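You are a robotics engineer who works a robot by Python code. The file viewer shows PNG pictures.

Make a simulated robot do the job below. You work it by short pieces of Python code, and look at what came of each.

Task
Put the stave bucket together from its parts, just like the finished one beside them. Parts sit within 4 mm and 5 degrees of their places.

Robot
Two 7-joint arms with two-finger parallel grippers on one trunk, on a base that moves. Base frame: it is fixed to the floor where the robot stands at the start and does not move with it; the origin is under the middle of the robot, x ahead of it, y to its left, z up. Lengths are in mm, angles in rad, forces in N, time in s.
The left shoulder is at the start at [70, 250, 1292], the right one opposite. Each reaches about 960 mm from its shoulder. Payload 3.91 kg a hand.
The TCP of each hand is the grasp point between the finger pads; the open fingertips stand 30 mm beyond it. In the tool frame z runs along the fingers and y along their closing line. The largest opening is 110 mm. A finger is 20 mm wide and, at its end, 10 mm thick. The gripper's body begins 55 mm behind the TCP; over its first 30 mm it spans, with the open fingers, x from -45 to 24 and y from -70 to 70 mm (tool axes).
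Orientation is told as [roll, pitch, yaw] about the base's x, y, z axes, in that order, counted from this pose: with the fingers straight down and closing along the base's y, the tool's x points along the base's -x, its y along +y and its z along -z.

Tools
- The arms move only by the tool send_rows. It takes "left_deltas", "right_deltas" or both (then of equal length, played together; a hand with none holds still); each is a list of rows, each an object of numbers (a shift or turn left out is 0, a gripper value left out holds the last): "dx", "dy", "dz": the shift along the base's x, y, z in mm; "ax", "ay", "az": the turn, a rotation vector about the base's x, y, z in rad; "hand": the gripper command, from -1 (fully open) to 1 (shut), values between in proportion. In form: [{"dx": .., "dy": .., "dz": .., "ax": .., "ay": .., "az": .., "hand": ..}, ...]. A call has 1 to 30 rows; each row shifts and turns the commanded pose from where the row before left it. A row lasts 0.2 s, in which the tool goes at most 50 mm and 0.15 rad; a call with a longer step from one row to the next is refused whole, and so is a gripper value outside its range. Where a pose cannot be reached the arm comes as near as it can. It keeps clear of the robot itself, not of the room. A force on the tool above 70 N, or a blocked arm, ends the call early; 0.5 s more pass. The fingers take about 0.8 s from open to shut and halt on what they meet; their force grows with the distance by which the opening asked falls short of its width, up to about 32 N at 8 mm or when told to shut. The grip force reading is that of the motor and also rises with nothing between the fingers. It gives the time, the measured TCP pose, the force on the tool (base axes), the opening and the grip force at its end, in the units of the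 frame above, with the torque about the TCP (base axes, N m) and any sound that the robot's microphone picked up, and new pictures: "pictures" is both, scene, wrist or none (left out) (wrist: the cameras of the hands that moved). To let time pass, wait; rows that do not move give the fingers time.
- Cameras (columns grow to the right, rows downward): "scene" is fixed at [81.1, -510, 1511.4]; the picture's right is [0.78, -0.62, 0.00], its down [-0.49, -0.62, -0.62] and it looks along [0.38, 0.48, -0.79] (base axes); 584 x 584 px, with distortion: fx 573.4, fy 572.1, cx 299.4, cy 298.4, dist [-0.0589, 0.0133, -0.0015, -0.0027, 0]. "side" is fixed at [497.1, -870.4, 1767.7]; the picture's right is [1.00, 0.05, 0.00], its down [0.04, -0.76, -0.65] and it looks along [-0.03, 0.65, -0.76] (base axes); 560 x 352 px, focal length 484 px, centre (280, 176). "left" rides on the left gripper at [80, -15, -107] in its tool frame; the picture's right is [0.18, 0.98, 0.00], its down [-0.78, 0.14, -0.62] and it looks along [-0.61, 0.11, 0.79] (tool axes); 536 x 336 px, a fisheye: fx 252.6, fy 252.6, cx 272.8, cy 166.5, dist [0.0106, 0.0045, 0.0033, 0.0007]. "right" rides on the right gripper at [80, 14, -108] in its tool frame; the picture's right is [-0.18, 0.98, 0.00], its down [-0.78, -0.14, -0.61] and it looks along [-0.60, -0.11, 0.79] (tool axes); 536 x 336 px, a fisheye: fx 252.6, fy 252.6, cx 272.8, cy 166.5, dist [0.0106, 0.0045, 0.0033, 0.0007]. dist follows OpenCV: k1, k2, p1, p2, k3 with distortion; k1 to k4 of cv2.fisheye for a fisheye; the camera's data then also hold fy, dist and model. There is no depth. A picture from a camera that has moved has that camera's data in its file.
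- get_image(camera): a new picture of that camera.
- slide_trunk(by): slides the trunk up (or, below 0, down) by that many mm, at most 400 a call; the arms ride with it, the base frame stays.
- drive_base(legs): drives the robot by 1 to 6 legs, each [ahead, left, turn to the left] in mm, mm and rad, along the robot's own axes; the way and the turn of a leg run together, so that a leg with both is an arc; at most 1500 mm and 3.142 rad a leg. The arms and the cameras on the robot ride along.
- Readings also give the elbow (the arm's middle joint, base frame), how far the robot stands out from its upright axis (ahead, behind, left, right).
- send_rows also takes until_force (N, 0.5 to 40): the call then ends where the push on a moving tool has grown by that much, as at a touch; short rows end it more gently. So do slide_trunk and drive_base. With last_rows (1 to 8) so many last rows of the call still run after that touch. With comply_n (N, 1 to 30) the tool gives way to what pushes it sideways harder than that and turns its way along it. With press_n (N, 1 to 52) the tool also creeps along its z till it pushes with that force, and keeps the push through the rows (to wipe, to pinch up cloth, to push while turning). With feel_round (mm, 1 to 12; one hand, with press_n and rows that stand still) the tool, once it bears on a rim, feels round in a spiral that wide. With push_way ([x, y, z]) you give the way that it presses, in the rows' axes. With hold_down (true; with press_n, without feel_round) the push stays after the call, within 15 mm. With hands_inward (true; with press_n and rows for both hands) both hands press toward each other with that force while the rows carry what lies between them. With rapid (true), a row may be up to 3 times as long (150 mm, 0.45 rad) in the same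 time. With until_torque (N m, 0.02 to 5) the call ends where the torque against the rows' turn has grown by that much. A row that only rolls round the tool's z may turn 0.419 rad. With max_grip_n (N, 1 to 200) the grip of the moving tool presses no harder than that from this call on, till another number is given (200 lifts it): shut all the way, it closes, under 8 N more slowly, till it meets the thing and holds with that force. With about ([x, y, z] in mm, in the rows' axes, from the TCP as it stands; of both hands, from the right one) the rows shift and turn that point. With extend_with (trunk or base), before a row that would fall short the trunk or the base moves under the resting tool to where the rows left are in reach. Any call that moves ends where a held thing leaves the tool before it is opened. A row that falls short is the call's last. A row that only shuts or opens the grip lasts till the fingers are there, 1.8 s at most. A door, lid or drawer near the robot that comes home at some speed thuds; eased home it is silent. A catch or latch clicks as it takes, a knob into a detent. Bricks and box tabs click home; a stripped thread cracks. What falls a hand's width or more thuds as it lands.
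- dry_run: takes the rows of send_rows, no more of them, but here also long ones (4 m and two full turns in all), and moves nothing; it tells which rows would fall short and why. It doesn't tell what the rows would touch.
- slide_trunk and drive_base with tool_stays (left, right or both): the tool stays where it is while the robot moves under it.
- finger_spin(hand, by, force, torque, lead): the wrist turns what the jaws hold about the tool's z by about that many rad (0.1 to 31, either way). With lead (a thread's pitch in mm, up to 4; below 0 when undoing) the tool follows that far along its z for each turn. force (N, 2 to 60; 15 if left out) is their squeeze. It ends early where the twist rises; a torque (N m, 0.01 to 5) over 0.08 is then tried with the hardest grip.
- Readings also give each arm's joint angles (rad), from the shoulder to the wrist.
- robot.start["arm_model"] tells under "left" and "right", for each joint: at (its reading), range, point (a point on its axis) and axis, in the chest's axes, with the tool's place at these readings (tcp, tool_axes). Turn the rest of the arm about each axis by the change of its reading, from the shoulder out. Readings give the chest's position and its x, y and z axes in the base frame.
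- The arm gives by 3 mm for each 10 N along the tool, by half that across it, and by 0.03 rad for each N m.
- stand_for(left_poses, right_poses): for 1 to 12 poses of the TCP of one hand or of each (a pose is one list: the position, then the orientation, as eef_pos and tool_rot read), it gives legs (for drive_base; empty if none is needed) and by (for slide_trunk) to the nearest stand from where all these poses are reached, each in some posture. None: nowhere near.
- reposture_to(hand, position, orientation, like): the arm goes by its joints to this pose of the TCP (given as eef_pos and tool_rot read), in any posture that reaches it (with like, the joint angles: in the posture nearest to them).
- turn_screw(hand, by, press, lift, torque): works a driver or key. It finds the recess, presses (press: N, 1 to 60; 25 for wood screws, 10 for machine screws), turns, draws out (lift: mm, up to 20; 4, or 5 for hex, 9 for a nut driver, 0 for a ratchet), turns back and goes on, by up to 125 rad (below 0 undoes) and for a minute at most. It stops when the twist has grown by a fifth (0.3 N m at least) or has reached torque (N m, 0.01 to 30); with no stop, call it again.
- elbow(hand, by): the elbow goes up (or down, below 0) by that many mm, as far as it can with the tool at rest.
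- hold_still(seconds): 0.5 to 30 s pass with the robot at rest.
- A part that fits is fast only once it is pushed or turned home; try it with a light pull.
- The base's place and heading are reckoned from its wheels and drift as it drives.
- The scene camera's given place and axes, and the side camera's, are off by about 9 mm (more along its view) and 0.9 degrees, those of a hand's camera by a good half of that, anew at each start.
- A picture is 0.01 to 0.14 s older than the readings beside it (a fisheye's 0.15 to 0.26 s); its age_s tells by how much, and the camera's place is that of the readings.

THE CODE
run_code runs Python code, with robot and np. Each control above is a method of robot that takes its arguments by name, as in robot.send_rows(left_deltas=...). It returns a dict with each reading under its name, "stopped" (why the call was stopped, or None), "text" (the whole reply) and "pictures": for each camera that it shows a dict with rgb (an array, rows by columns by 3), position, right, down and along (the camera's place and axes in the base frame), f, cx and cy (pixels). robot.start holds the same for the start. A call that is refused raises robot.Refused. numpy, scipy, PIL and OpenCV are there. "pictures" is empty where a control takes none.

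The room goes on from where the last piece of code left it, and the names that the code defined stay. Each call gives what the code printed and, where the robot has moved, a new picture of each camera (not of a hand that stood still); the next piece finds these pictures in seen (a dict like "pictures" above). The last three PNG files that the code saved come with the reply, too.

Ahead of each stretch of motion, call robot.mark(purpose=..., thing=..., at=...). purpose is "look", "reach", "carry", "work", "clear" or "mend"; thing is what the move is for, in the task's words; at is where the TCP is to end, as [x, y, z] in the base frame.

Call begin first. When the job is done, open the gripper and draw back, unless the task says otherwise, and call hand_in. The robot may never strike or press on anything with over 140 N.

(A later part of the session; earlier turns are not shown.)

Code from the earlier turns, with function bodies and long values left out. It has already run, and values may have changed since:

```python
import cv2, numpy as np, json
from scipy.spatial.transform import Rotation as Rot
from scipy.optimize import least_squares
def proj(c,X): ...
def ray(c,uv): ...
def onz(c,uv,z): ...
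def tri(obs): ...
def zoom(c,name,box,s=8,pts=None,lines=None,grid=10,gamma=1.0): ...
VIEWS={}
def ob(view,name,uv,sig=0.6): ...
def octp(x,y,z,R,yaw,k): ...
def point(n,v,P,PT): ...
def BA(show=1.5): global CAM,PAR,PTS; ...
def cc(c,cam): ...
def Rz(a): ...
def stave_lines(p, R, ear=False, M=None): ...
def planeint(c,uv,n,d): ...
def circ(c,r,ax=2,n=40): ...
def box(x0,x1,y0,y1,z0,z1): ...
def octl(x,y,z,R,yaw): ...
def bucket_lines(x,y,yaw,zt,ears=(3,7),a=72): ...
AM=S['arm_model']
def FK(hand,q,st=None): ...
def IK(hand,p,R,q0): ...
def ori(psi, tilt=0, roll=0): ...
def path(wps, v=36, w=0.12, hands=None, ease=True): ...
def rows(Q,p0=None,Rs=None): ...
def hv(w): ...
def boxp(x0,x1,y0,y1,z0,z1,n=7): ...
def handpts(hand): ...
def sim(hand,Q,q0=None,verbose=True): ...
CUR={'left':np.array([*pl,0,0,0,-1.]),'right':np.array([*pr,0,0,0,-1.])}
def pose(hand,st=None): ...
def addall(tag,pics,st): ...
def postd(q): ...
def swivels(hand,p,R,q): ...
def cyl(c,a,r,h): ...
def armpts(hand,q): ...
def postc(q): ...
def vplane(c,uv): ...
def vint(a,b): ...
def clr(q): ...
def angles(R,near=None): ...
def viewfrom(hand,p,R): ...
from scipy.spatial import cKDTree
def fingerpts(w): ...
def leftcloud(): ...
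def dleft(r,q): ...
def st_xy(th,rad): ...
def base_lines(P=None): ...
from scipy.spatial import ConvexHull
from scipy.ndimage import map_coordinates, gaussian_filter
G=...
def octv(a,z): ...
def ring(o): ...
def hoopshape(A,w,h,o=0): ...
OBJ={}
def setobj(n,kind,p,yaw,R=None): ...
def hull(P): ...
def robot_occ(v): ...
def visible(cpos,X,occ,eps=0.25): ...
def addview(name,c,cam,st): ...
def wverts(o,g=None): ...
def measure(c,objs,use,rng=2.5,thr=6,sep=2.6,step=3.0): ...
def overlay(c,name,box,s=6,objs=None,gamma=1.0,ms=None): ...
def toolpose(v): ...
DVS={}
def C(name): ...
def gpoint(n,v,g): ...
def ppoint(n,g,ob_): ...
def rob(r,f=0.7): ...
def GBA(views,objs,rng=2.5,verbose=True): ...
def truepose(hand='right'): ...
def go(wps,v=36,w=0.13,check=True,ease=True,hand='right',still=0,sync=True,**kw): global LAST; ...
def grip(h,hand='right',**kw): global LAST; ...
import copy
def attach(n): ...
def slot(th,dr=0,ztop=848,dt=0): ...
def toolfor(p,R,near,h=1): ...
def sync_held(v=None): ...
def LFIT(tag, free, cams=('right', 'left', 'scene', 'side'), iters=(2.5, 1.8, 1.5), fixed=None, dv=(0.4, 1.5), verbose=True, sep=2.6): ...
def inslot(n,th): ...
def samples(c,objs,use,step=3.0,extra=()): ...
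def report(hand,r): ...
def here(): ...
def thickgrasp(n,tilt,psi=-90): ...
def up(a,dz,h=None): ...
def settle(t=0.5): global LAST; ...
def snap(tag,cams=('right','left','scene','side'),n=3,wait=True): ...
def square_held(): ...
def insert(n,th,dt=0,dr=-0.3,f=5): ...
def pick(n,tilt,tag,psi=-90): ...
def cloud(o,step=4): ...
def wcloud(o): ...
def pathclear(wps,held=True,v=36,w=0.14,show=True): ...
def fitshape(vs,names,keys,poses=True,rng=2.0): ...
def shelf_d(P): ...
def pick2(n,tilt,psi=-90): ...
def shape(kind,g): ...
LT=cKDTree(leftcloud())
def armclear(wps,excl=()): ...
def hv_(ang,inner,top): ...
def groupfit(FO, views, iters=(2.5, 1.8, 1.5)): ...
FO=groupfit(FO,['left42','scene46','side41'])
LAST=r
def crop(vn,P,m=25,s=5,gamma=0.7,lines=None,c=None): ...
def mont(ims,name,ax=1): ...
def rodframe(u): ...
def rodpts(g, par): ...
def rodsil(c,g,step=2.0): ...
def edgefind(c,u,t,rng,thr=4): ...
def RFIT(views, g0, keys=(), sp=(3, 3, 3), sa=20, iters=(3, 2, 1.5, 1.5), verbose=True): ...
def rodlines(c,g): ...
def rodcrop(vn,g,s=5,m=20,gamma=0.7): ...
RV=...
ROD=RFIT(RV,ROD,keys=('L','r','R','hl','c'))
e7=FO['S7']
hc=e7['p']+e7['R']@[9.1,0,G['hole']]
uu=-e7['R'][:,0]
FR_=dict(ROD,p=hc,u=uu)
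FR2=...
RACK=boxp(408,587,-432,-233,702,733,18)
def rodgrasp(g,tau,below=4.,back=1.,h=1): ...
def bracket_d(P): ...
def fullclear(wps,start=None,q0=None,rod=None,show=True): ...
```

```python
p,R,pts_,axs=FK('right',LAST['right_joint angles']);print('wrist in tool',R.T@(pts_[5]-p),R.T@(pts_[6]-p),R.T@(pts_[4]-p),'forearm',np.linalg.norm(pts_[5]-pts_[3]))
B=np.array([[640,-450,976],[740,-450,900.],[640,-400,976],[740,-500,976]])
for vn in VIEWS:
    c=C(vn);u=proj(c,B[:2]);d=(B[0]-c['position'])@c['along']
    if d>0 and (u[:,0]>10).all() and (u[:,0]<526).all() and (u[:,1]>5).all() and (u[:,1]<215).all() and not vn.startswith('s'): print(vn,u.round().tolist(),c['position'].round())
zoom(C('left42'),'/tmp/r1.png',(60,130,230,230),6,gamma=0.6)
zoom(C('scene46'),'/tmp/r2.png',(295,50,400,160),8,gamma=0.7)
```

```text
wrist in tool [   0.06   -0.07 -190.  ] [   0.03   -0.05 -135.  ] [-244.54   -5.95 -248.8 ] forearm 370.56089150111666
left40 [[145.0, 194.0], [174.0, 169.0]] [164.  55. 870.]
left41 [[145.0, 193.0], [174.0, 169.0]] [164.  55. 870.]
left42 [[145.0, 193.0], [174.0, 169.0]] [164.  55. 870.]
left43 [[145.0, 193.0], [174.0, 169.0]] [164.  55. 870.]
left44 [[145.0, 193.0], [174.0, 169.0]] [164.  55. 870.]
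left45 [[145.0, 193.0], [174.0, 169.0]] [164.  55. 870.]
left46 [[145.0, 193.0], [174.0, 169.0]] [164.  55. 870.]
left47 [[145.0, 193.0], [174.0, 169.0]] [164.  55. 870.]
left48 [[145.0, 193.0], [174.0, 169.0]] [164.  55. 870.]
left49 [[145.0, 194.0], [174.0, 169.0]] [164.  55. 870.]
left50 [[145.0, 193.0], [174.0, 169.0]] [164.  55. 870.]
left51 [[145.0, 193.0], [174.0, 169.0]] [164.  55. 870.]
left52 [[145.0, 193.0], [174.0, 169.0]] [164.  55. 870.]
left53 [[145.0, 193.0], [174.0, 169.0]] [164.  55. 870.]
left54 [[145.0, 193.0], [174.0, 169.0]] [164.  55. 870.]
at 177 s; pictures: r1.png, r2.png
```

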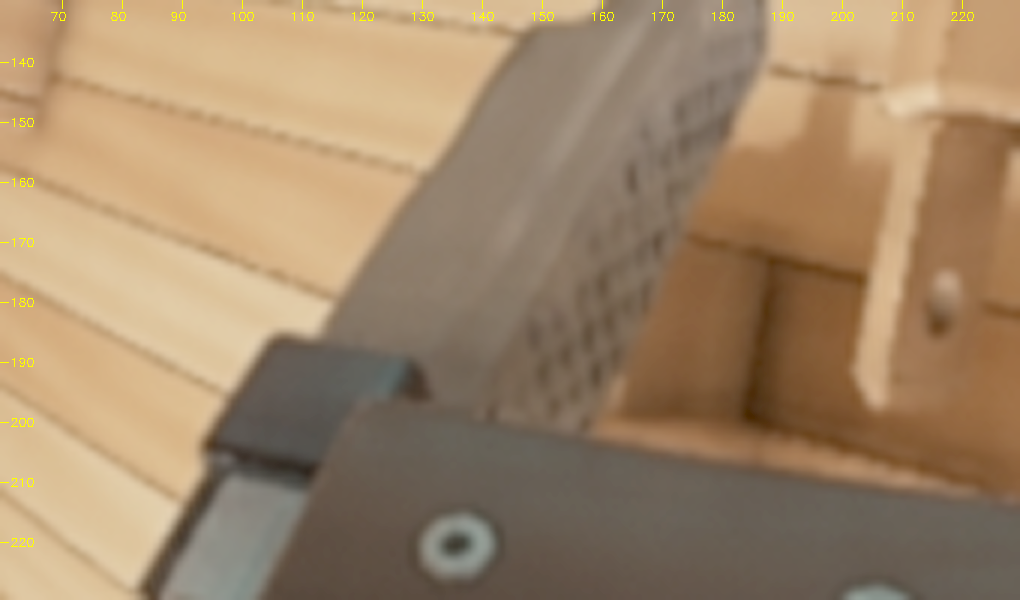

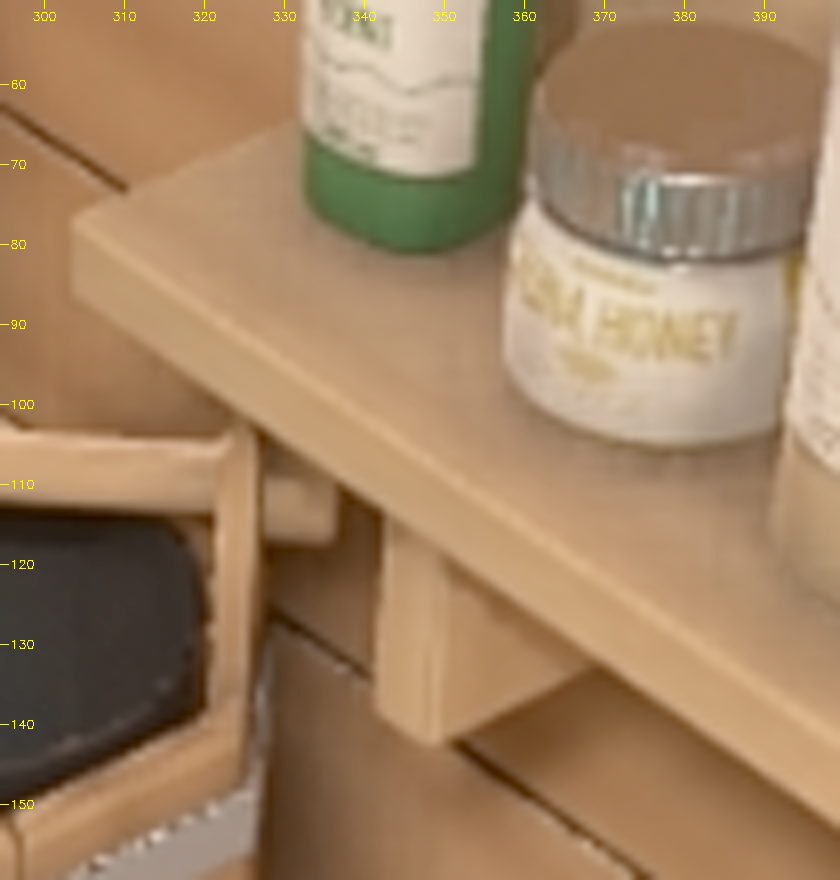

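```python
def onx(c,uv,x):
    d=ray(c,uv);d=d[1] if isinstance(d,tuple) else d;d=np.ravel(d)[-3:];return c['position']+d*(x-c['position'][0])/d[0]
cl=C('left42');cs=C('scene46')
for uv in ((188,172.5),(184.5,200),(174,169)):
    print(uv,[onx(cl,uv,x).round() for x in (700,742,750)])
zoom(cl,'/tmp/r1.png',(340,190,400,240),12,gamma=0.7)
print([onx(cs,(350,142.5),x).round() for x in (630,640,650,660)])
print([onx(cl,(373,213),x).round() for x in (630,640,650,660)])
print([onx(cl,(362,212),x).round() for x in (630,640,650,660)])
print('shelf ends',onz(cs,(304,77),999).round(), onz(C('side41'),(369,300),999).round())
# earlier left views that saw the -y bracket
B=np.array([[640,-400,976],[740,-400,900.]])
ims=[]
for vn in VIEWS:
    c=C(vn);u=proj(c,B[:2]);d=(B[0]-c['position'])@c['along']
    if d>0 and (u[:,0]>10).all() and (u[:,0]<526).all() and (u[:,1]>5).all() and (u[:,1]<235).all() and not vn.startswith('s') and int(''.join(ch for ch in vn if ch.isdigit()))<40: print(vn,u.round().tolist(),c['position'].round())
```

```text
(188, 172.5) [array([ 700., -362.,  898.]), array([ 742., -395.,  901.]), array([ 750., -401.,  901.])]
(184.5, 200) [array([ 700., -357.,  972.]), array([ 742., -390.,  980.]), array([ 750., -396.,  981.])]
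(174, 169) [array([ 700., -413.,  898.]), array([ 742., -450.,  900.]), array([ 750., -457.,  901.])]
[array([630.,  52., 931.]), array([640.,  62., 920.]), array([650.,  73., 910.]), array([660.,  83., 899.])]
[array([630.,  95., 898.]), array([640.,  96., 898.]), array([650.,  97., 899.]), array([660.,  98., 899.])]
[array([630.,  75., 900.]), array([640.,  76., 900.]), array([650.,  76., 901.]), array([660.,  77., 901.])]
shelf ends [[623. 168. 999.]] [[ 628. -494.  999.]]
right18 [[427.0, 183.0], [478.0, 110.0]] [ 570. -307. 1066.]
at 177 s; pictures: r1.png
```

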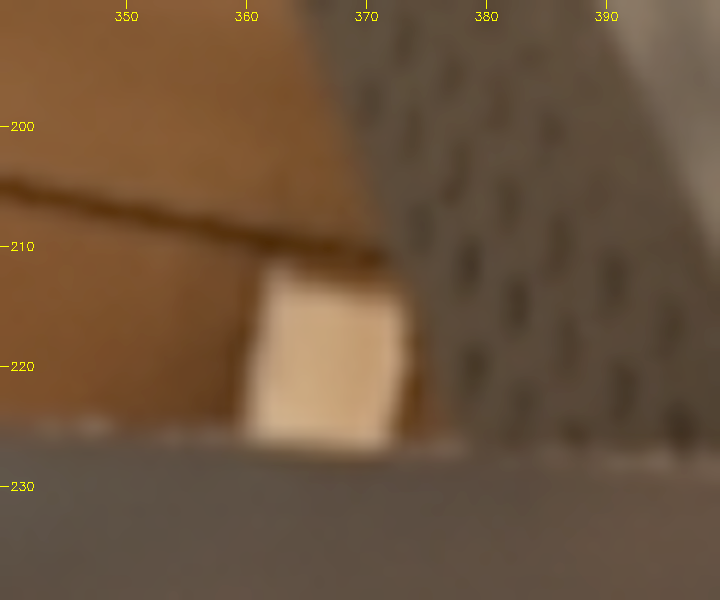

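```python
def bracket_d(P):
    d=[]
    for y0,y1 in ((75,100),(-428,-393)):
        d.append(np.linalg.norm(np.c_[np.maximum(656-P[:,0],0),np.maximum(np.maximum(y0-P[:,1],P[:,1]-y1),0),np.maximum(np.maximum(898-P[:,2],P[:,2]-980),0)],axis=1))
    return np.min(d,0)
TAU=63
g=rodgrasp(ROD,TAU,below=3.5,h=hv(44));h=hv(44);print(g.round(1))
pre=g.copy();pre[2]+=27;pre[1]-=3
s=here()
WIN=[[s[0],s[1],893,-89.6,0,0,hv(48)],[432,-170,905,-93,12,0,h],[490,-245,860,-103,42,0,h],[570,-232,785,-103,TAU-2,0,h],[632,-208,763,-94,TAU,0,h],pre]
Q,o,out=fullclear(WIN+[g]);np.set_printoptions(linewidth=200)
print(out[::2,1:9].round().astype(int).T)
Qs=path([here()]+WIN+[g],48,0.14);print(len(Qs),robot.dry_run(right_deltas=rows(Qs))['text'][:400])
Rg=ori(*g[3:6]);RH=(Rg.T@(ROD['p']-g[:3]),Rg.T@ROD['u'])
def toolrod(head,yaw,pitch=0,RH=None,tau=None):
    # tool pose that puts the rod's head face at `head`, pointing along +y turned by yaw (deg, + = to the left) and pitched up
    RH=RH or globals()['RH'];u=Rz(np.radians(yaw))@np.array([0,np.cos(np.radians(pitch)),np.sin(np.radians(pitch))])
    R0_=ori(-90+yaw,TAU+pitch,0);v=R0_@RH[1];ax=np.cross(v,u);R=Rot.from_rotvec(ax/max(np.linalg.norm(ax),1e-9)*np.arcsin(np.linalg.norm(ax))).as_matrix()@R0_
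    return np.array([*(np.array(head,float)-R@RH[0]),*angles(R,-90),1])
WOUT=[toolrod(ROD['p']+[0,0,22],0.6),toolrod([622,-180,758],-8),toolrod([575,-245,805],-20),toolrod([530,-335,875],-17),toolrod([512,-368,891],-4),toolrod([510.5,-360,891.3],0.5)]
g1=g.copy();g1[6]=1
Q2,o2,out2=fullclear(WOUT,start=g1,q0=o[-1,7:],rod=RH)
print(out2[::2,1:].round().astype(int).T)
Q3,o3,out3=fullclear([toolrod([511,-164.5,891.3],0.5)],start=WOUT[-1],q0=o2[-1,7:])
```

```text
[ 648.1 -198.7  731.7  -89.3   63.     0.     0.2]
ikerr 0.1 {'hand-obj': 4.0, 'arm-obj': 54.0, 'hand-shelf': 46.0, 'arm-shelf': 49.0, 'bracket': 4.0, 'table': 7.0, 'wall': 38.0, 'left': 96.0, 'rod-obj': 0.0} 
   elbow [ 349. -384. 1033.] q [ 0.81  0.39 -1.26  0.51 -0.7   1.23 -2.09] qmin [ 0.66  0.39 -1.81  0.51 -2.05  0.52 -2.09] qmax [ 1.24  1.12 -1.24  2.12 -0.69  1.36 -0.02]
[[  4  16  20  22  17  29  46  51  43  37  33  27  31  27  13]
 [122 143 139 140 150 165 175 176 175 157 117  88  72  71  61]
 [144 144 142 140 135 126 116 105  94  77  64  51  47  57  78]
 [159 166 167 166 161 150 137 123 114 102  85  83  76  58  60]
 [206 207 218 237 232 201 176 155 134 114 102  72  34   6  21]
 [136 162 169 171 170 163 152 139 123  99  76  58  46  38  16]
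 [262 262 260 257 252 241 229 215 196 174 150 123  89  53  38]
 [100  96 110 128 151 173 194 215 232 252 273 296 319 341 311]]
14 every row is in reach
ikerr 0.1 {'hand-obj': 8.0, 'arm-obj': 54.0, 'hand-shelf': 40.0, 'arm-shelf': 52.0, 'bracket': 5.0, 'table': 7.0, 'wall': 38.0, 'left': 300.0, 'rod-obj': 5.0} 
   elbow [ 185. -610. 1155.] q [ 0.67  1.16 -1.13  1.39 -0.63  1.2  -1.91] qmin [ 0.56  0.39 -1.27  0.51 -0.71  0.65 -2.09] qmax [ 0.82  1.22 -1.11  1.54 -0.53  1.23 -1.79]
[[  8  28  26  39  45  63  83 103 123 138 145 145]
 [ 54  74  69  84 101 119 141 166 193 220 235 233]
 [ 87  61  52  40  47  52  62  74  80  77  72  63]
 [ 67  52  70  77  83  89  93  99 107 104  87  71]
 [ 24   5  21  53  74  74  77  81  90  96  96  90]
 [  7  32  42  59  75  94 114 134 154 169 176 176]
 [ 38  41  73 102 124 142 155 166 176 182 181 175]
 [300 334 328 312 308 313 318 324 336 352 354 353]
 [ 40  42  29  21  20  14   9  11  27  24  13   5]]
ikerr 0.0 {'hand-obj': 2.0, 'arm-obj': 174.0, 'hand-shelf': 60.0, 'arm-shelf': 71.0, 'bracket': 89.0, 'table': 176.0, 'wall': 175.0, 'left': 225.0, 'rod-obj': 0.0} 
   elbow [ 234. -572. 1116.] q [ 0.73  0.98 -1.24  1.67 -0.84  0.83 -1.59] qmin [ 0.67  0.98 -1.24  1.39 -0.84  0.83 -1.91] qmax [ 0.73  1.16 -1.13  1.67 -0.63  1.2  -1.59]
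at 177 s; pictures: scene, side
```

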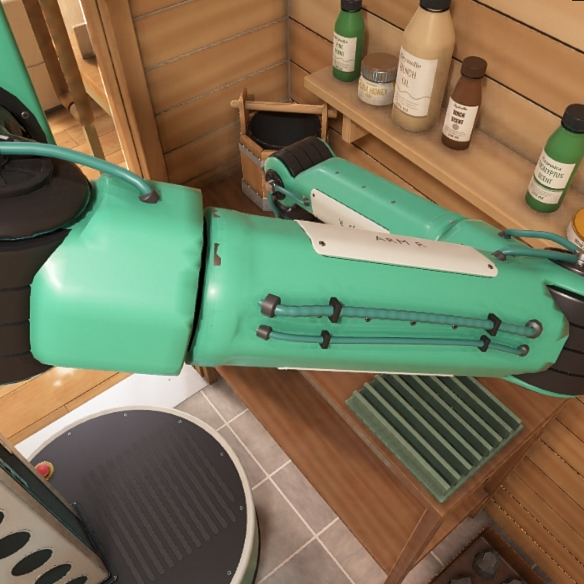

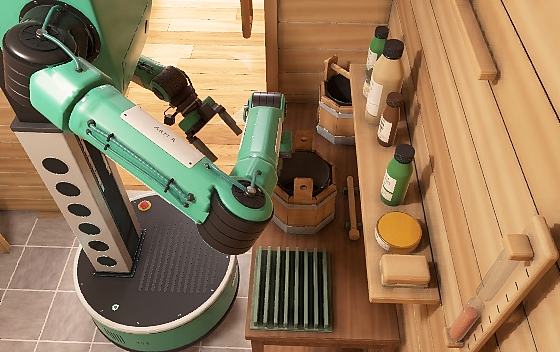

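```python
def bytip(tip,psi,tau,h):
    return np.array([*(np.array(tip,float)-ori(psi,tau,0)[:,2]*G['fz']),psi,tau,0,h])
gt=g[:3]+ori(*g[3:6])[:,2]*G['fz'];print(gt)
pre=bytip(gt+[0,-2,28],-95,68,h)
WIN=[[s[0],s[1],893,-89.6,0,0,hv(48)],[432,-170,905,-93,12,0,h],[490,-245,862,-103,42,0,h],[568,-232,790,-106,64,0,h],bytip(gt+[-15,-6,35],-100,68,h),pre]
Q,o,out=fullclear(WIN+[g])
print(out[1::2,1:9].round().astype(int).T)
WOUT=[toolrod(ROD['p']+[0,0,17],-0.5,3.5),toolrod([625,-178,753],-9,5),toolrod([575,-245,805],-20,5),toolrod([530,-335,875],-18,2),toolrod([512,-370,891],-4),toolrod([510.5,-360,891.3],0.5)]
Q2,o2,out2=fullclear(WOUT,start=g1,q0=o[-1,7:],rod=RH)
print(out2[::2,1:].round().astype(int).T)
Qs=path([here()]+WIN+[g]+WOUT,48,0.14);print(len(Qs),robot.dry_run(right_deltas=rows(Qs)[:30])['text'][:400])
q=LAST['right_joint angles'];_,_,pts_,axs=FK('right',VIEWS['scene44']['right_q']);c=C('scene44')
L=[proj(c,x) for x in cyl(pts_[5],axs[5],37,40)]+[proj(c,x) for x in cyl(pts_[5],(pts_[5]-pts_[3])/370,50,0)]
zoom(c,'/tmp/r1.png',(240,10,440,190),5,lines=L)
```

```text
[ 647.77 -172.95  718.54]
ikerr 0.1 {'hand-obj': 4.0, 'arm-obj': 52.0, 'hand-shelf': 52.0, 'arm-shelf': 67.0, 'bracket': 23.0, 'table': 7.0, 'wall': 38.0, 'left': 96.0, 'rod-obj': 0.0} 
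   elbow [ 349. -384. 1033.] q [ 0.81  0.39 -1.25  0.51 -0.71  1.23 -2.09] qmin [ 0.6   0.39 -1.81  0.51 -2.05  0.51 -2.09] qmax [ 1.24  1.12 -1.17  2.12 -0.62  1.36 -0.02]
[[  6  19  22  20  20  38  53  50  40  34  29  23  23  21  10]
 [129 142 139 144 157 174 176 177 175 145 104  76  58  55  55]
 [144 143 141 138 131 121 110  99  90  74  64  54  55  66  82]
 [161 167 167 165 156 143 128 118 117  99  93  96  91  75  67]
 [206 211 226 248 216 188 164 145 128 112 100  72  46  26  25]
 [145 167 170 172 168 159 147 134 118  96  75  59  48  38  15]
 [262 261 259 255 247 235 222 207 189 169 144 116  86  51  39]
 [ 99 102 118 138 161 184 205 223 238 257 280 299 318 338 306]]
ikerr 0.1 {'hand-obj': 8.0, 'arm-obj': 48.0, 'hand-shelf': 53.0, 'arm-shelf': 66.0, 'bracket': 23.0, 'table': 7.0, 'wall': 38.0, 'left': 300.0, 'rod-obj': 5.0} 
   elbow [ 183. -609. 1151.] q [ 0.64  1.16 -1.09  1.39 -0.65  1.21 -1.9 ] qmin [ 0.5   0.39 -1.25  0.51 -0.71  0.72 -2.09] qmax [ 0.81  1.22 -1.06  1.53 -0.51  1.24 -1.86]
[[  8  19  15  33  45  64  85 106 125 139 145 145]
 [ 54  55  49  67  85 105 130 159 190 220 236 233]
 [ 87  72  62  53  57  60  68  79  83  79  72  63]
 [ 67  72  92  98 102 102 101 104 111 105  88  71]
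 [ 24  23  44  64  77  77  79  84  94  98  96  90]
 [  7  29  40  58  76  95 116 137 156 170 176 176]
 [ 38  47  80 107 128 145 158 170 180 183 181 175]
 [300 326 326 313 310 316 318 325 338 354 353 353]
 [ 40  42  30  23  19  14  13  20  36  25  15   5]]
23 every row is in reach
at 177 s; pictures: scene, side, r1.png
```

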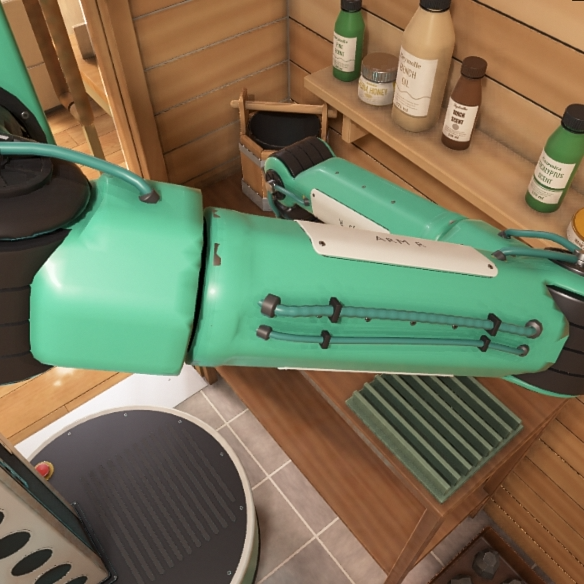

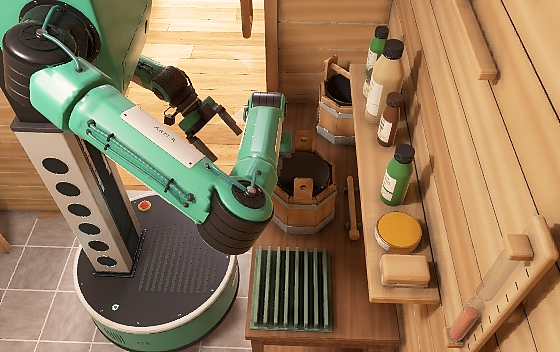

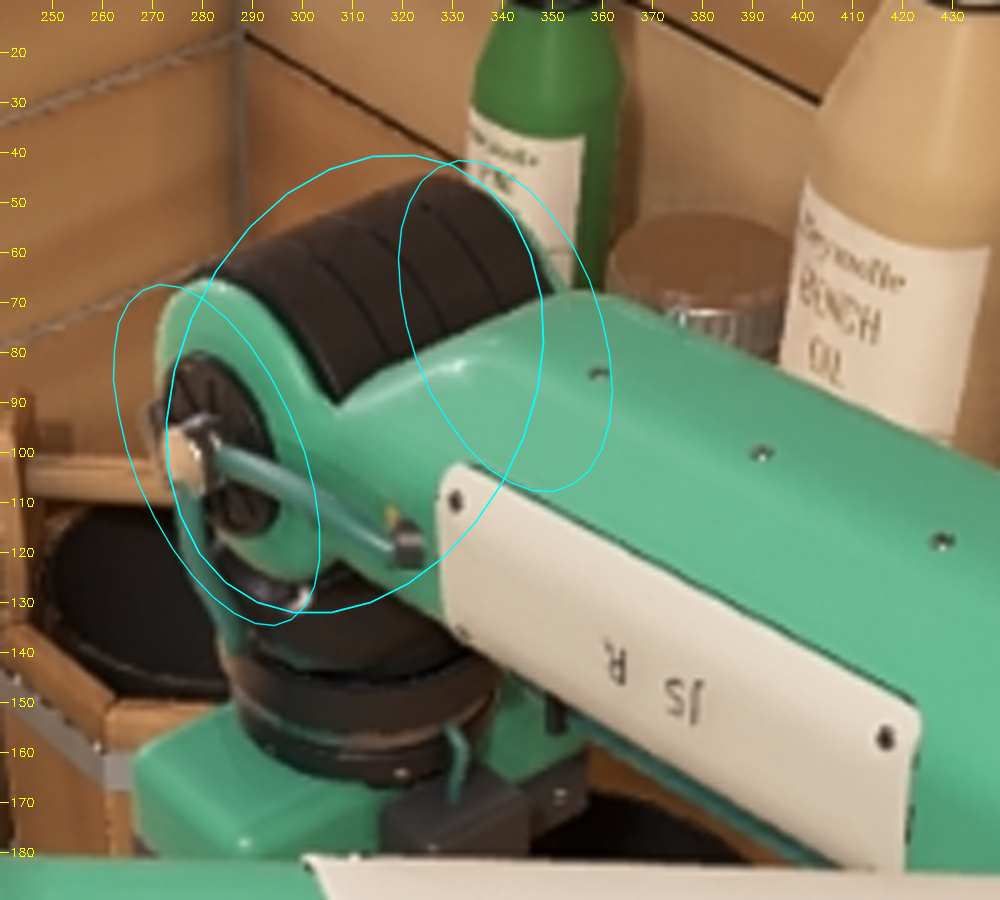

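```python
s=here()
WIN=[[s[0],s[1],s[2]+3,-89.6,0,0,hv(46)],[s[0],s[1]-2,895,-89.6,0,0,hv(46)]]+WIN[1:]
Q,o,out=fullclear(WIN)
robot.mark(purpose='reach',thing='handle rod',at=[648,-199,732])
go(WIN,v=34,w=0.12)
V=snap('55')
ROD2=RFIT({'right55':[(-30,10),(32,130)],'side55':[(40,125),(160,200)]},ROD,sp=(2,2,1),sa=8)
zoom(V['right'],'/tmp/r1.png',(170,0,380,230),5,lines=rodlines(C('right55'),ROD2),gamma=0.8)
```

```text
ikerr 0.1 {'hand-obj': 4.0, 'arm-obj': 52.0, 'hand-shelf': 52.0, 'arm-shelf': 73.0, 'bracket': 24.0, 'table': 35.0, 'wall': 45.0, 'left': 96.0, 'rod-obj': 0.0} 
   elbow [ 323. -424. 1031.] q [ 0.76  0.5  -1.19  0.72 -0.64  1.13 -2.02] qmin [ 0.61  0.5  -1.81  0.72 -2.05  0.51 -2.02] qmax [ 1.24  1.12 -1.17  2.12 -0.62  1.37 -0.02]
n 16 err 0.0001 shelf hand 53 wrist 93 post 422 elbow [ 324. -425. 1032.] q [ 0.76  0.5  -1.21  0.72 -0.62  1.12 -2.03] j7 -2.03 -0.02
right stop  t 180.3 pos [ 644.04 -204.12  757.34] err [-1.4  -2.49 -0.02] rerr [-1. -5. -3.] F [0.2, -0.6, -0.4] T [0.02, -0.01, 0.01] w 44.4 gf 0.1 elbow [318.7, -428.4, 1030.8] q [0.744, 0.504, -1.169, 0.733, -0.663, 1.124, -2.021]
{'right55': (117, 0.36), 'side55': (36, 0.43)} 
 x [  1.9  -1.1   0.3 -10.2   0.8] sd [0.1 0.5 0.7 2.  6.8] 
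 {'p': array([ 649.6, -168.5,  722.3]), 'u': array([-0.02,  1.  ,  0.01]), 'L': np.float64(184.2), 'r': np.float64(8.0), 'R': np.float64(12.7), 'hl': np.float64(18.8), 'c': np.float64(4.4)} tip [645.6  15.6 723.5]
at 181 s; pictures: scene, right, side, r1.png
```

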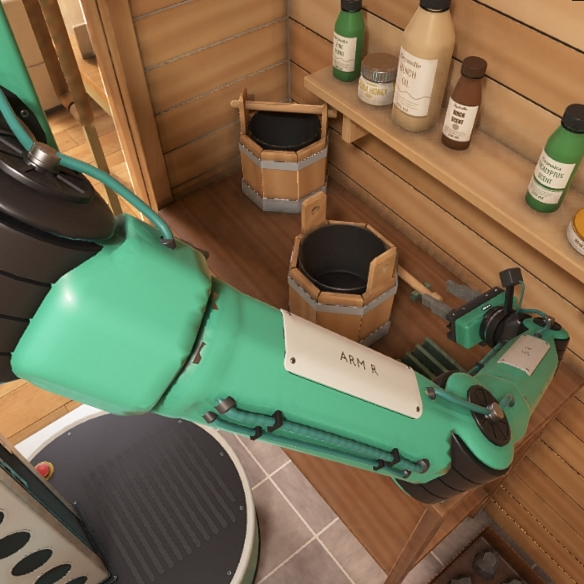

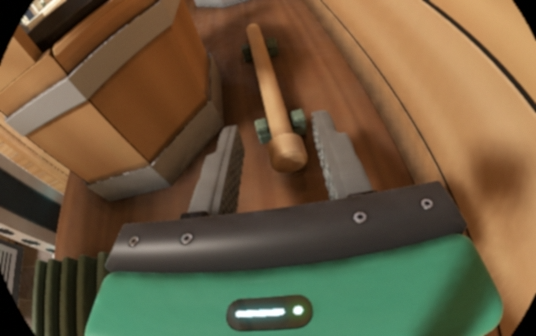

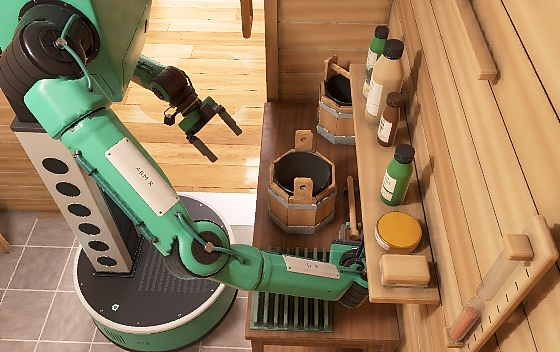

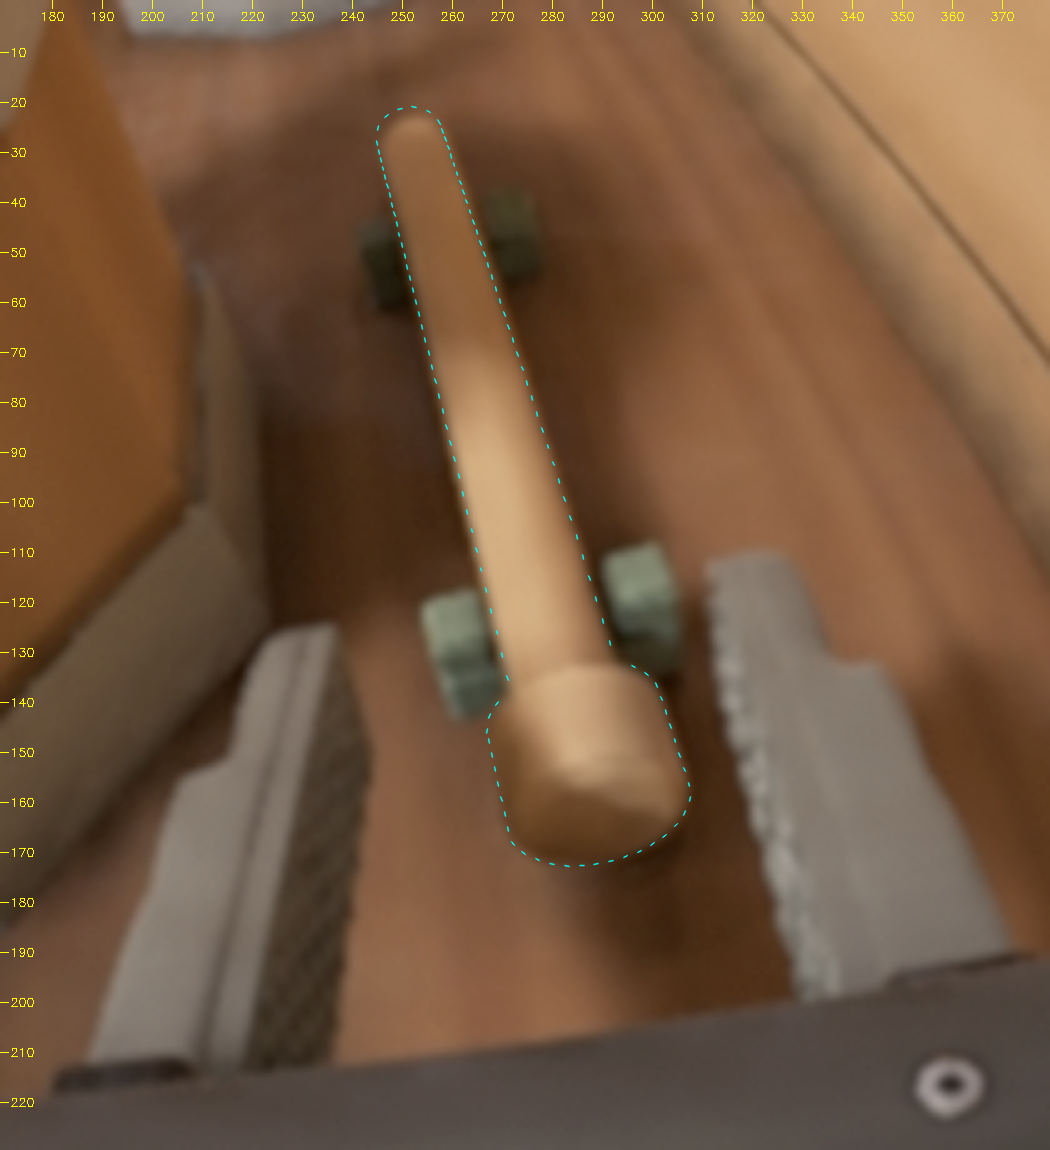

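```python
O_=copy.deepcopy(OBJ)
V=LFIT('55',{'liner':(2,2,1,3,3,0.1),'hoop':(1,6),'A3':(0.8,8),'B3':(0.8,8)},iters=(2.5,1.8,1.5),dv=(0.8,3))
for n in ('A3','B3'):
    o=OBJ[n];print(n,'hole in/out',(o['p']+o['R']@[0,0,G['hole']]).round(1),(o['p']+o['R']@[9.1,0,G['hole']]).round(1))
print('liner',OBJ['liner']['p'],'hoop',OBJ['hoop']['p'])
DV55=DVS['right55'].copy();DVS['right55']=np.zeros(6)
ROD2=RFIT({'right55':[(-30,10),(32,135),(160,200)],'side55':[(40,125),(160,200)],'scene55':[(40,85)]},ROD,sp=(2,2,1),sa=8)
overlay(V['right'],'/tmp/r1.png',(0,0,260,220),4,gamma=0.8)
overlay(V['scene'],'/tmp/r2.png',(270,180,420,350),6,gamma=0.8)
```

```text
{'ri:base': (75, 0.15), 'ri:hoop': (79, 0.09), 'ri:liner': (19, 0.62), 'ri:B3': (10, 0.09), 'le:base': (64, 0.19), 'le:hoop': (105, 0.23), 'le:liner': (42, 0.25), 'le:A3': (57, 0.22), 'le:B3': (43, 0.34), 'sc:base': (2, 0.91), 'sc:hoop': (11, 0.06), 'sc:liner': (35, 0.15), 'sc:A3': (51, 0.19), 'sc:B3': (37, 0.28), 'si:base': (27, 0.13), 'si:hoop': (17, 0.18), 'si:liner': (13, 0.4), 'si:A3': (24, 0.16), 'si:B3': (31, 0.27)}
liner moved [ 0.2  0.9 -0.6  1.1 -0.2 -0. ] sd [0.6 0.7 0.3 2.4 2.3 0.1]
hoop moved [ 0.2 -0.5 -0.3  0.6 -0.6  2.6] sd [0.5 0.4 0.3 2.7 2.8 3.1]
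A3 moved [ 0.3  0.3 -0.1  4.6  0.3 -6.5] sd [0.5 0.3 0.6 3.5 7.  5.3]
B3 moved [ 0.4  0.1  0.1  2.  -2.4  3.9] sd [0.3 0.3 0.6 5.2 5.4 6.6]
views {'right55': [-0.9, -0.4, -1.0, -1.1, 1.8, -1.7], 'left55': [-0.6, 0.6, 0.7, 0.0, -0.5, 0.6], 'scene55': [0.1, 0.1, 0.1, 0.4, -0.2, -0.1], 'side55': [0.0, -0.0, -0.1, 0.2, 0.1, -0.0]}
A3 hole in/out [509.5  -7.  891.1] [509.5   2.1 891.1]
B3 hole in/out [ 511.1 -154.8  891.6] [ 511.2 -163.9  891.4]
liner [508.18 -79.74 736.1 ] hoop [510.09 -80.48 810.52]
{'right55': (138, 0.41), 'side55': (36, 0.39), 'scene55': (22, 0.41)} 
 x [ 1.9 -0.2 -1.3 -7.8 -9.7] sd [0.1 0.4 0.6 1.6 3.7] 
 {'p': array([ 649.6, -167.6,  720.8]), 'u': array([-0.02,  1.  , -0.  ]), 'L': np.float64(184.2), 'r': np.float64(8.0), 'R': np.float64(12.7), 'hl': np.float64(18.8), 'c': np.float64(4.4)} tip [646.   16.5 720. ]
at 181 s; pictures: r1.png, r2.png
```

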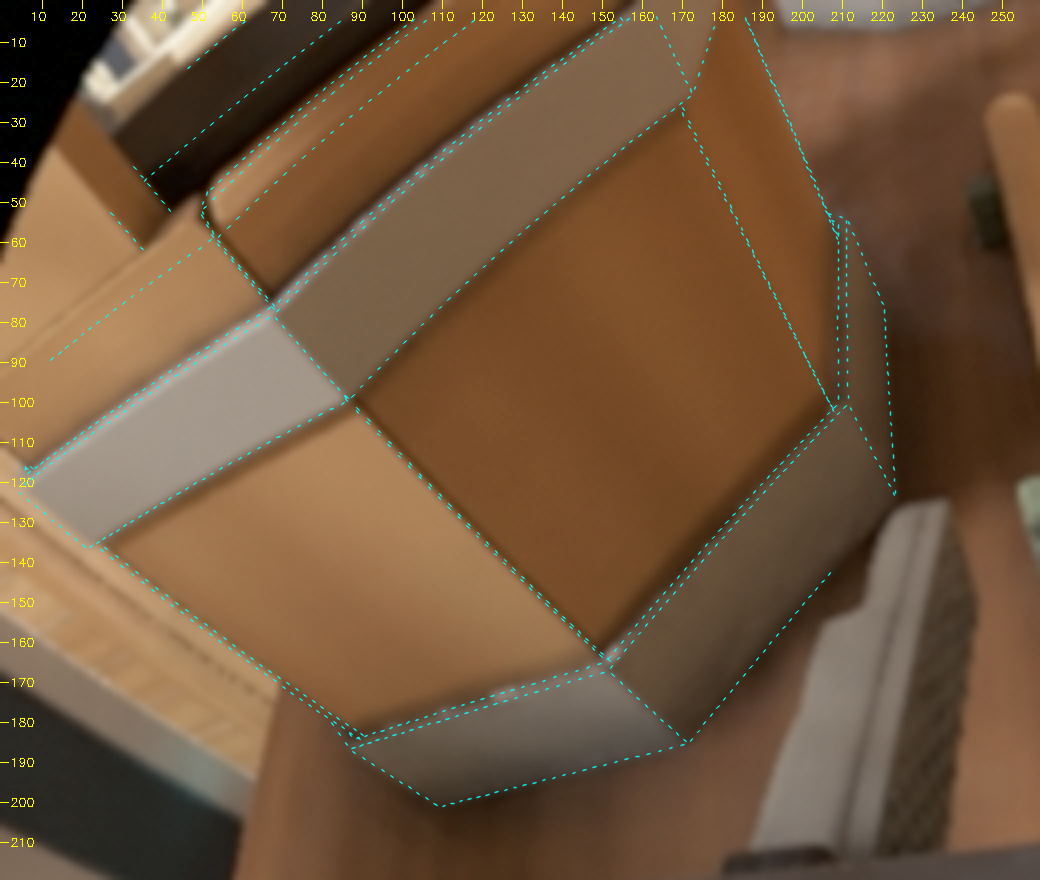

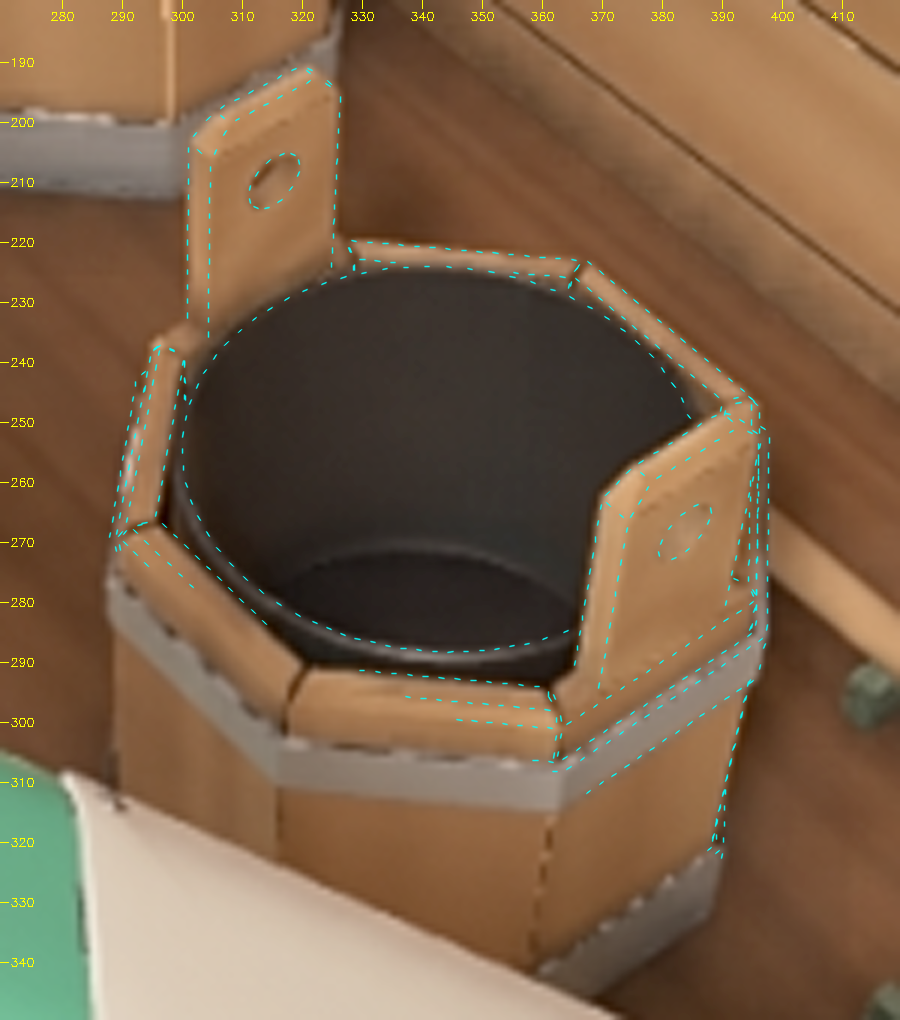

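```python
ROD=dict(ROD2,p=np.array([649.5,-167.8,721.5]),u=np.array([-0.018,1,0])/np.hypot(0.018,1))
g=rodgrasp(ROD,TAU,below=3.0,back=1.5,h=hv(40));print(g)
s=here();mid=s+(g-s)*[0.7,0.6,0.45,0.6,0.45,0.5,0]
Q,o,out=fullclear([mid,g])
go([mid,g],v=8,w=0.04,until_force=5)
```

```text
[ 650.07 -199.58  731.62  -88.97   63.      0.      0.27]
ikerr 0.1 {'hand-obj': 10.0, 'arm-obj': 55.0, 'hand-shelf': 68.0, 'arm-shelf': 65.0, 'bracket': 22.0, 'table': 7.0, 'wall': 35.0, 'left': 293.0, 'rod-obj': 0.0} 
   elbow [ 352. -376. 1033.] q [ 0.82  0.37 -1.23  0.46 -0.73  1.26 -2.1 ] qmin [ 0.75  0.37 -1.23  0.46 -0.73  1.13 -2.1 ] qmax [ 0.82  0.5  -1.17  0.72 -0.66  1.26 -2.02]
n 5 err 0.0000 shelf hand 68 wrist 94 post 712 elbow [ 352. -376. 1033.] q [ 0.82  0.37 -1.23  0.46 -0.73  1.26 -2.1 ] j7 -2.1 -2.02
right stop  t 182.7 pos [ 649.95 -198.36  731.69] err [-0.12  1.22  0.07] rerr [1. 8. 1.] F [0.1, 0.4, -0.1] T [-0.01, 0.02, -0.03] w 39.7 gf 0.0 elbow [351.5, -375.2, 1033.2] q [0.817, 0.368, -1.23, 0.464, -0.733, 1.262, -2.093]
at 183 s; pictures: scene, right, side
```

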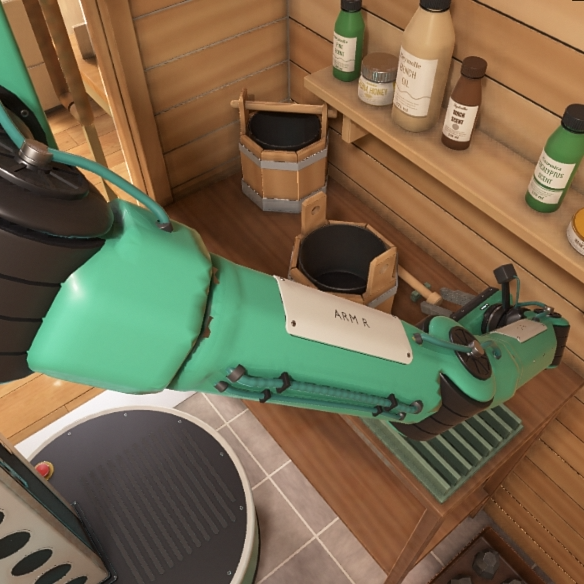

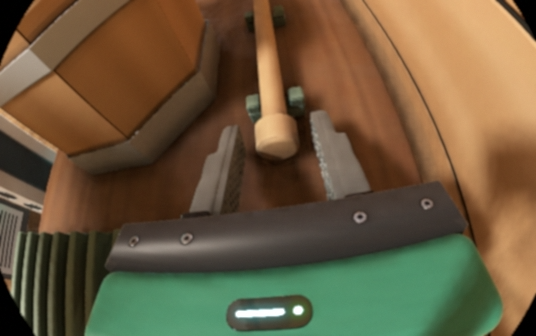

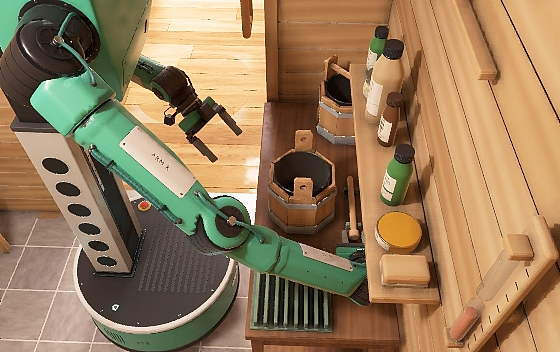

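```python
V=snap('56')
ROD3=RFIT({'right56':[(-30,10),(32,135)],'right55':[(-30,10),(32,135),(160,200)]},ROD,sp=(2,2,1.5),sa=8)
p,R=truepose();print('head face in tool',R.T@(ROD3['p']-p),'head end',R.T@(ROD3['p']-19*ROD3['u']-p),'u',R.T@ROD3['u'])
c=C('right56');w=LAST['right_gripper_width']
L=[proj(c,np.array([(-10,s*w/2,-10),(-10,s*w/2,28.9),(10,s*w/2,28.9),(10,s*w/2,-10)])@R.T+p) for s in(1,-1)]
zoom(c,'/tmp/r1.png',(190,60,360,220),6,lines=rodlines(c,ROD3)+L,gamma=0.8)
```

```text
{'right56': (137, 0.37), 'right55': (140, 0.29)} 
 x [ 0.2 -0.7  1.7 -0.2 -6.6] sd [0.1 0.3 0.5 1.1 5.3] 
 {'p': array([ 649.7, -168.5,  723.2]), 'u': array([-0.02,  1.  , -0.01]), 'L': np.float64(184.2), 'r': np.float64(8.0), 'R': np.float64(12.7), 'hl': np.float64(18.8), 'c': np.float64(4.4)} tip [646.3  15.7 722. ]
head face in tool [ 6.    0.36 30.33] head end [-2.5   0.34 13.34] u [0.45 0.   0.89]
at 183 s; pictures: scene, side, r1.png
```

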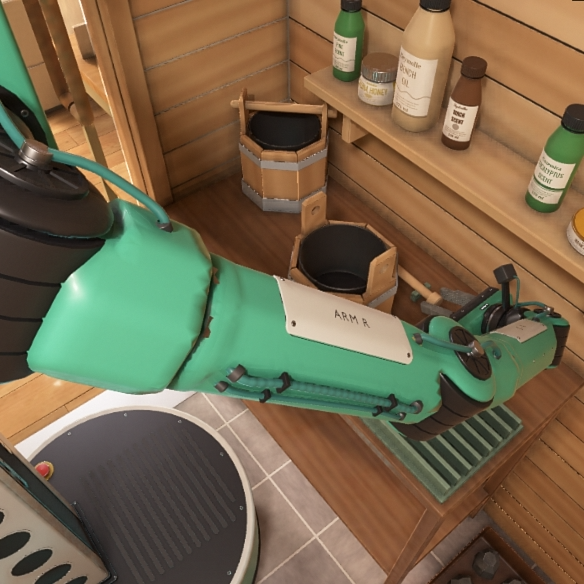

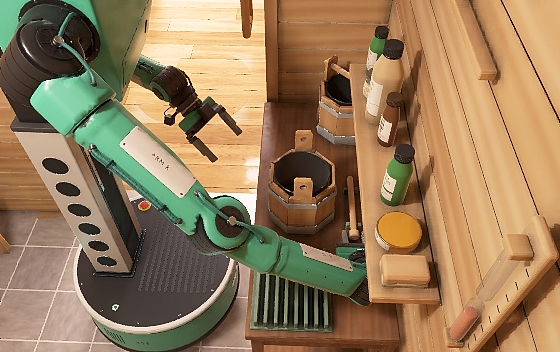

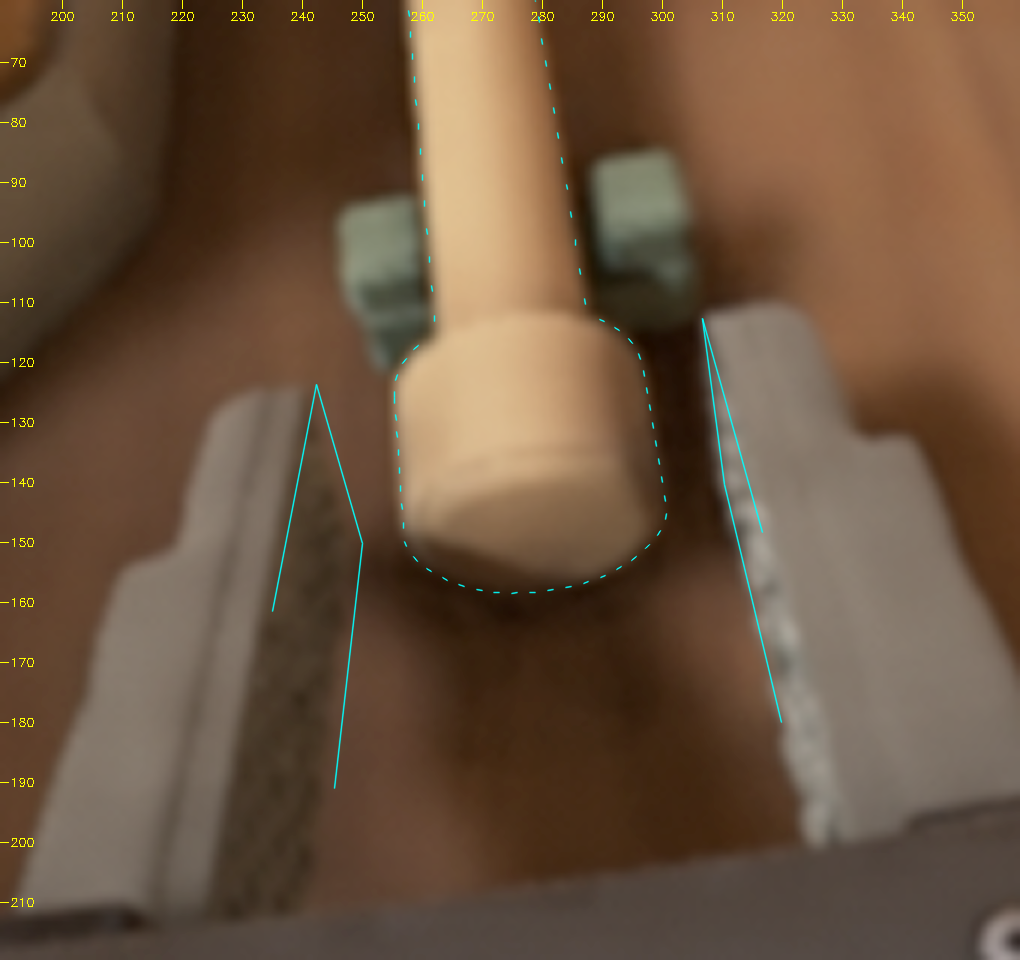

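```python
r=robot.send_rows(right_deltas=[dict(dy=-1.5,hand=float(hv(36))),dict(hand=float(hv(32)))]);LAST=r;CUR['right'][1]-=1.5
grip(1)
V=snap('57')
ROD4=RFIT({'right57':[(32,135),(-3,10)]},dict(ROD3,p=ROD3['p']+[0,0.3,-0.8]),sp=(2,0.7,0.7),sa=8)
p,R=truepose();RH=(R.T@(ROD4['p']-p),R.T@ROD4['u']);print(RH)
c=C('right57')
zoom(c,'/tmp/r1.png',(190,0,360,220),5,lines=rodlines(c,ROD4),gamma=0.8)
```

```text
right stop  t 184.5 pos [ 649.81 -200.79  731.13] err [-0.26  0.29 -0.49] rerr [-3.  7. -1.] F [-0.1, -0.3, 0.3] T [-0.03, 0.0, -0.04] w 23.9 gf 31.7 elbow [350.4, -376.9, 1031.5] q [0.815, 0.372, -1.23, 0.469, -0.735, 1.26, -2.093]
{'right57': (90, 0.37)} 
 x [-0.7 -0.8  0.1 12.4  8. ] sd [0.2 0.5 0.5 2.3 7.4] 
 {'p': array([ 649. , -169. ,  722.5]), 'u': array([-0.01,  1.  ,  0.  ]), 'L': np.float64(184.2), 'r': np.float64(8.0), 'R': np.float64(12.7), 'hl': np.float64(18.8), 'c': np.float64(4.4)} tip [647.9  15.2 722.7]
(array([ 6.75, -0.19, 32.04]), array([0.46, 0.01, 0.89]))
at 185 s; pictures: scene, right, side, r1.png
```

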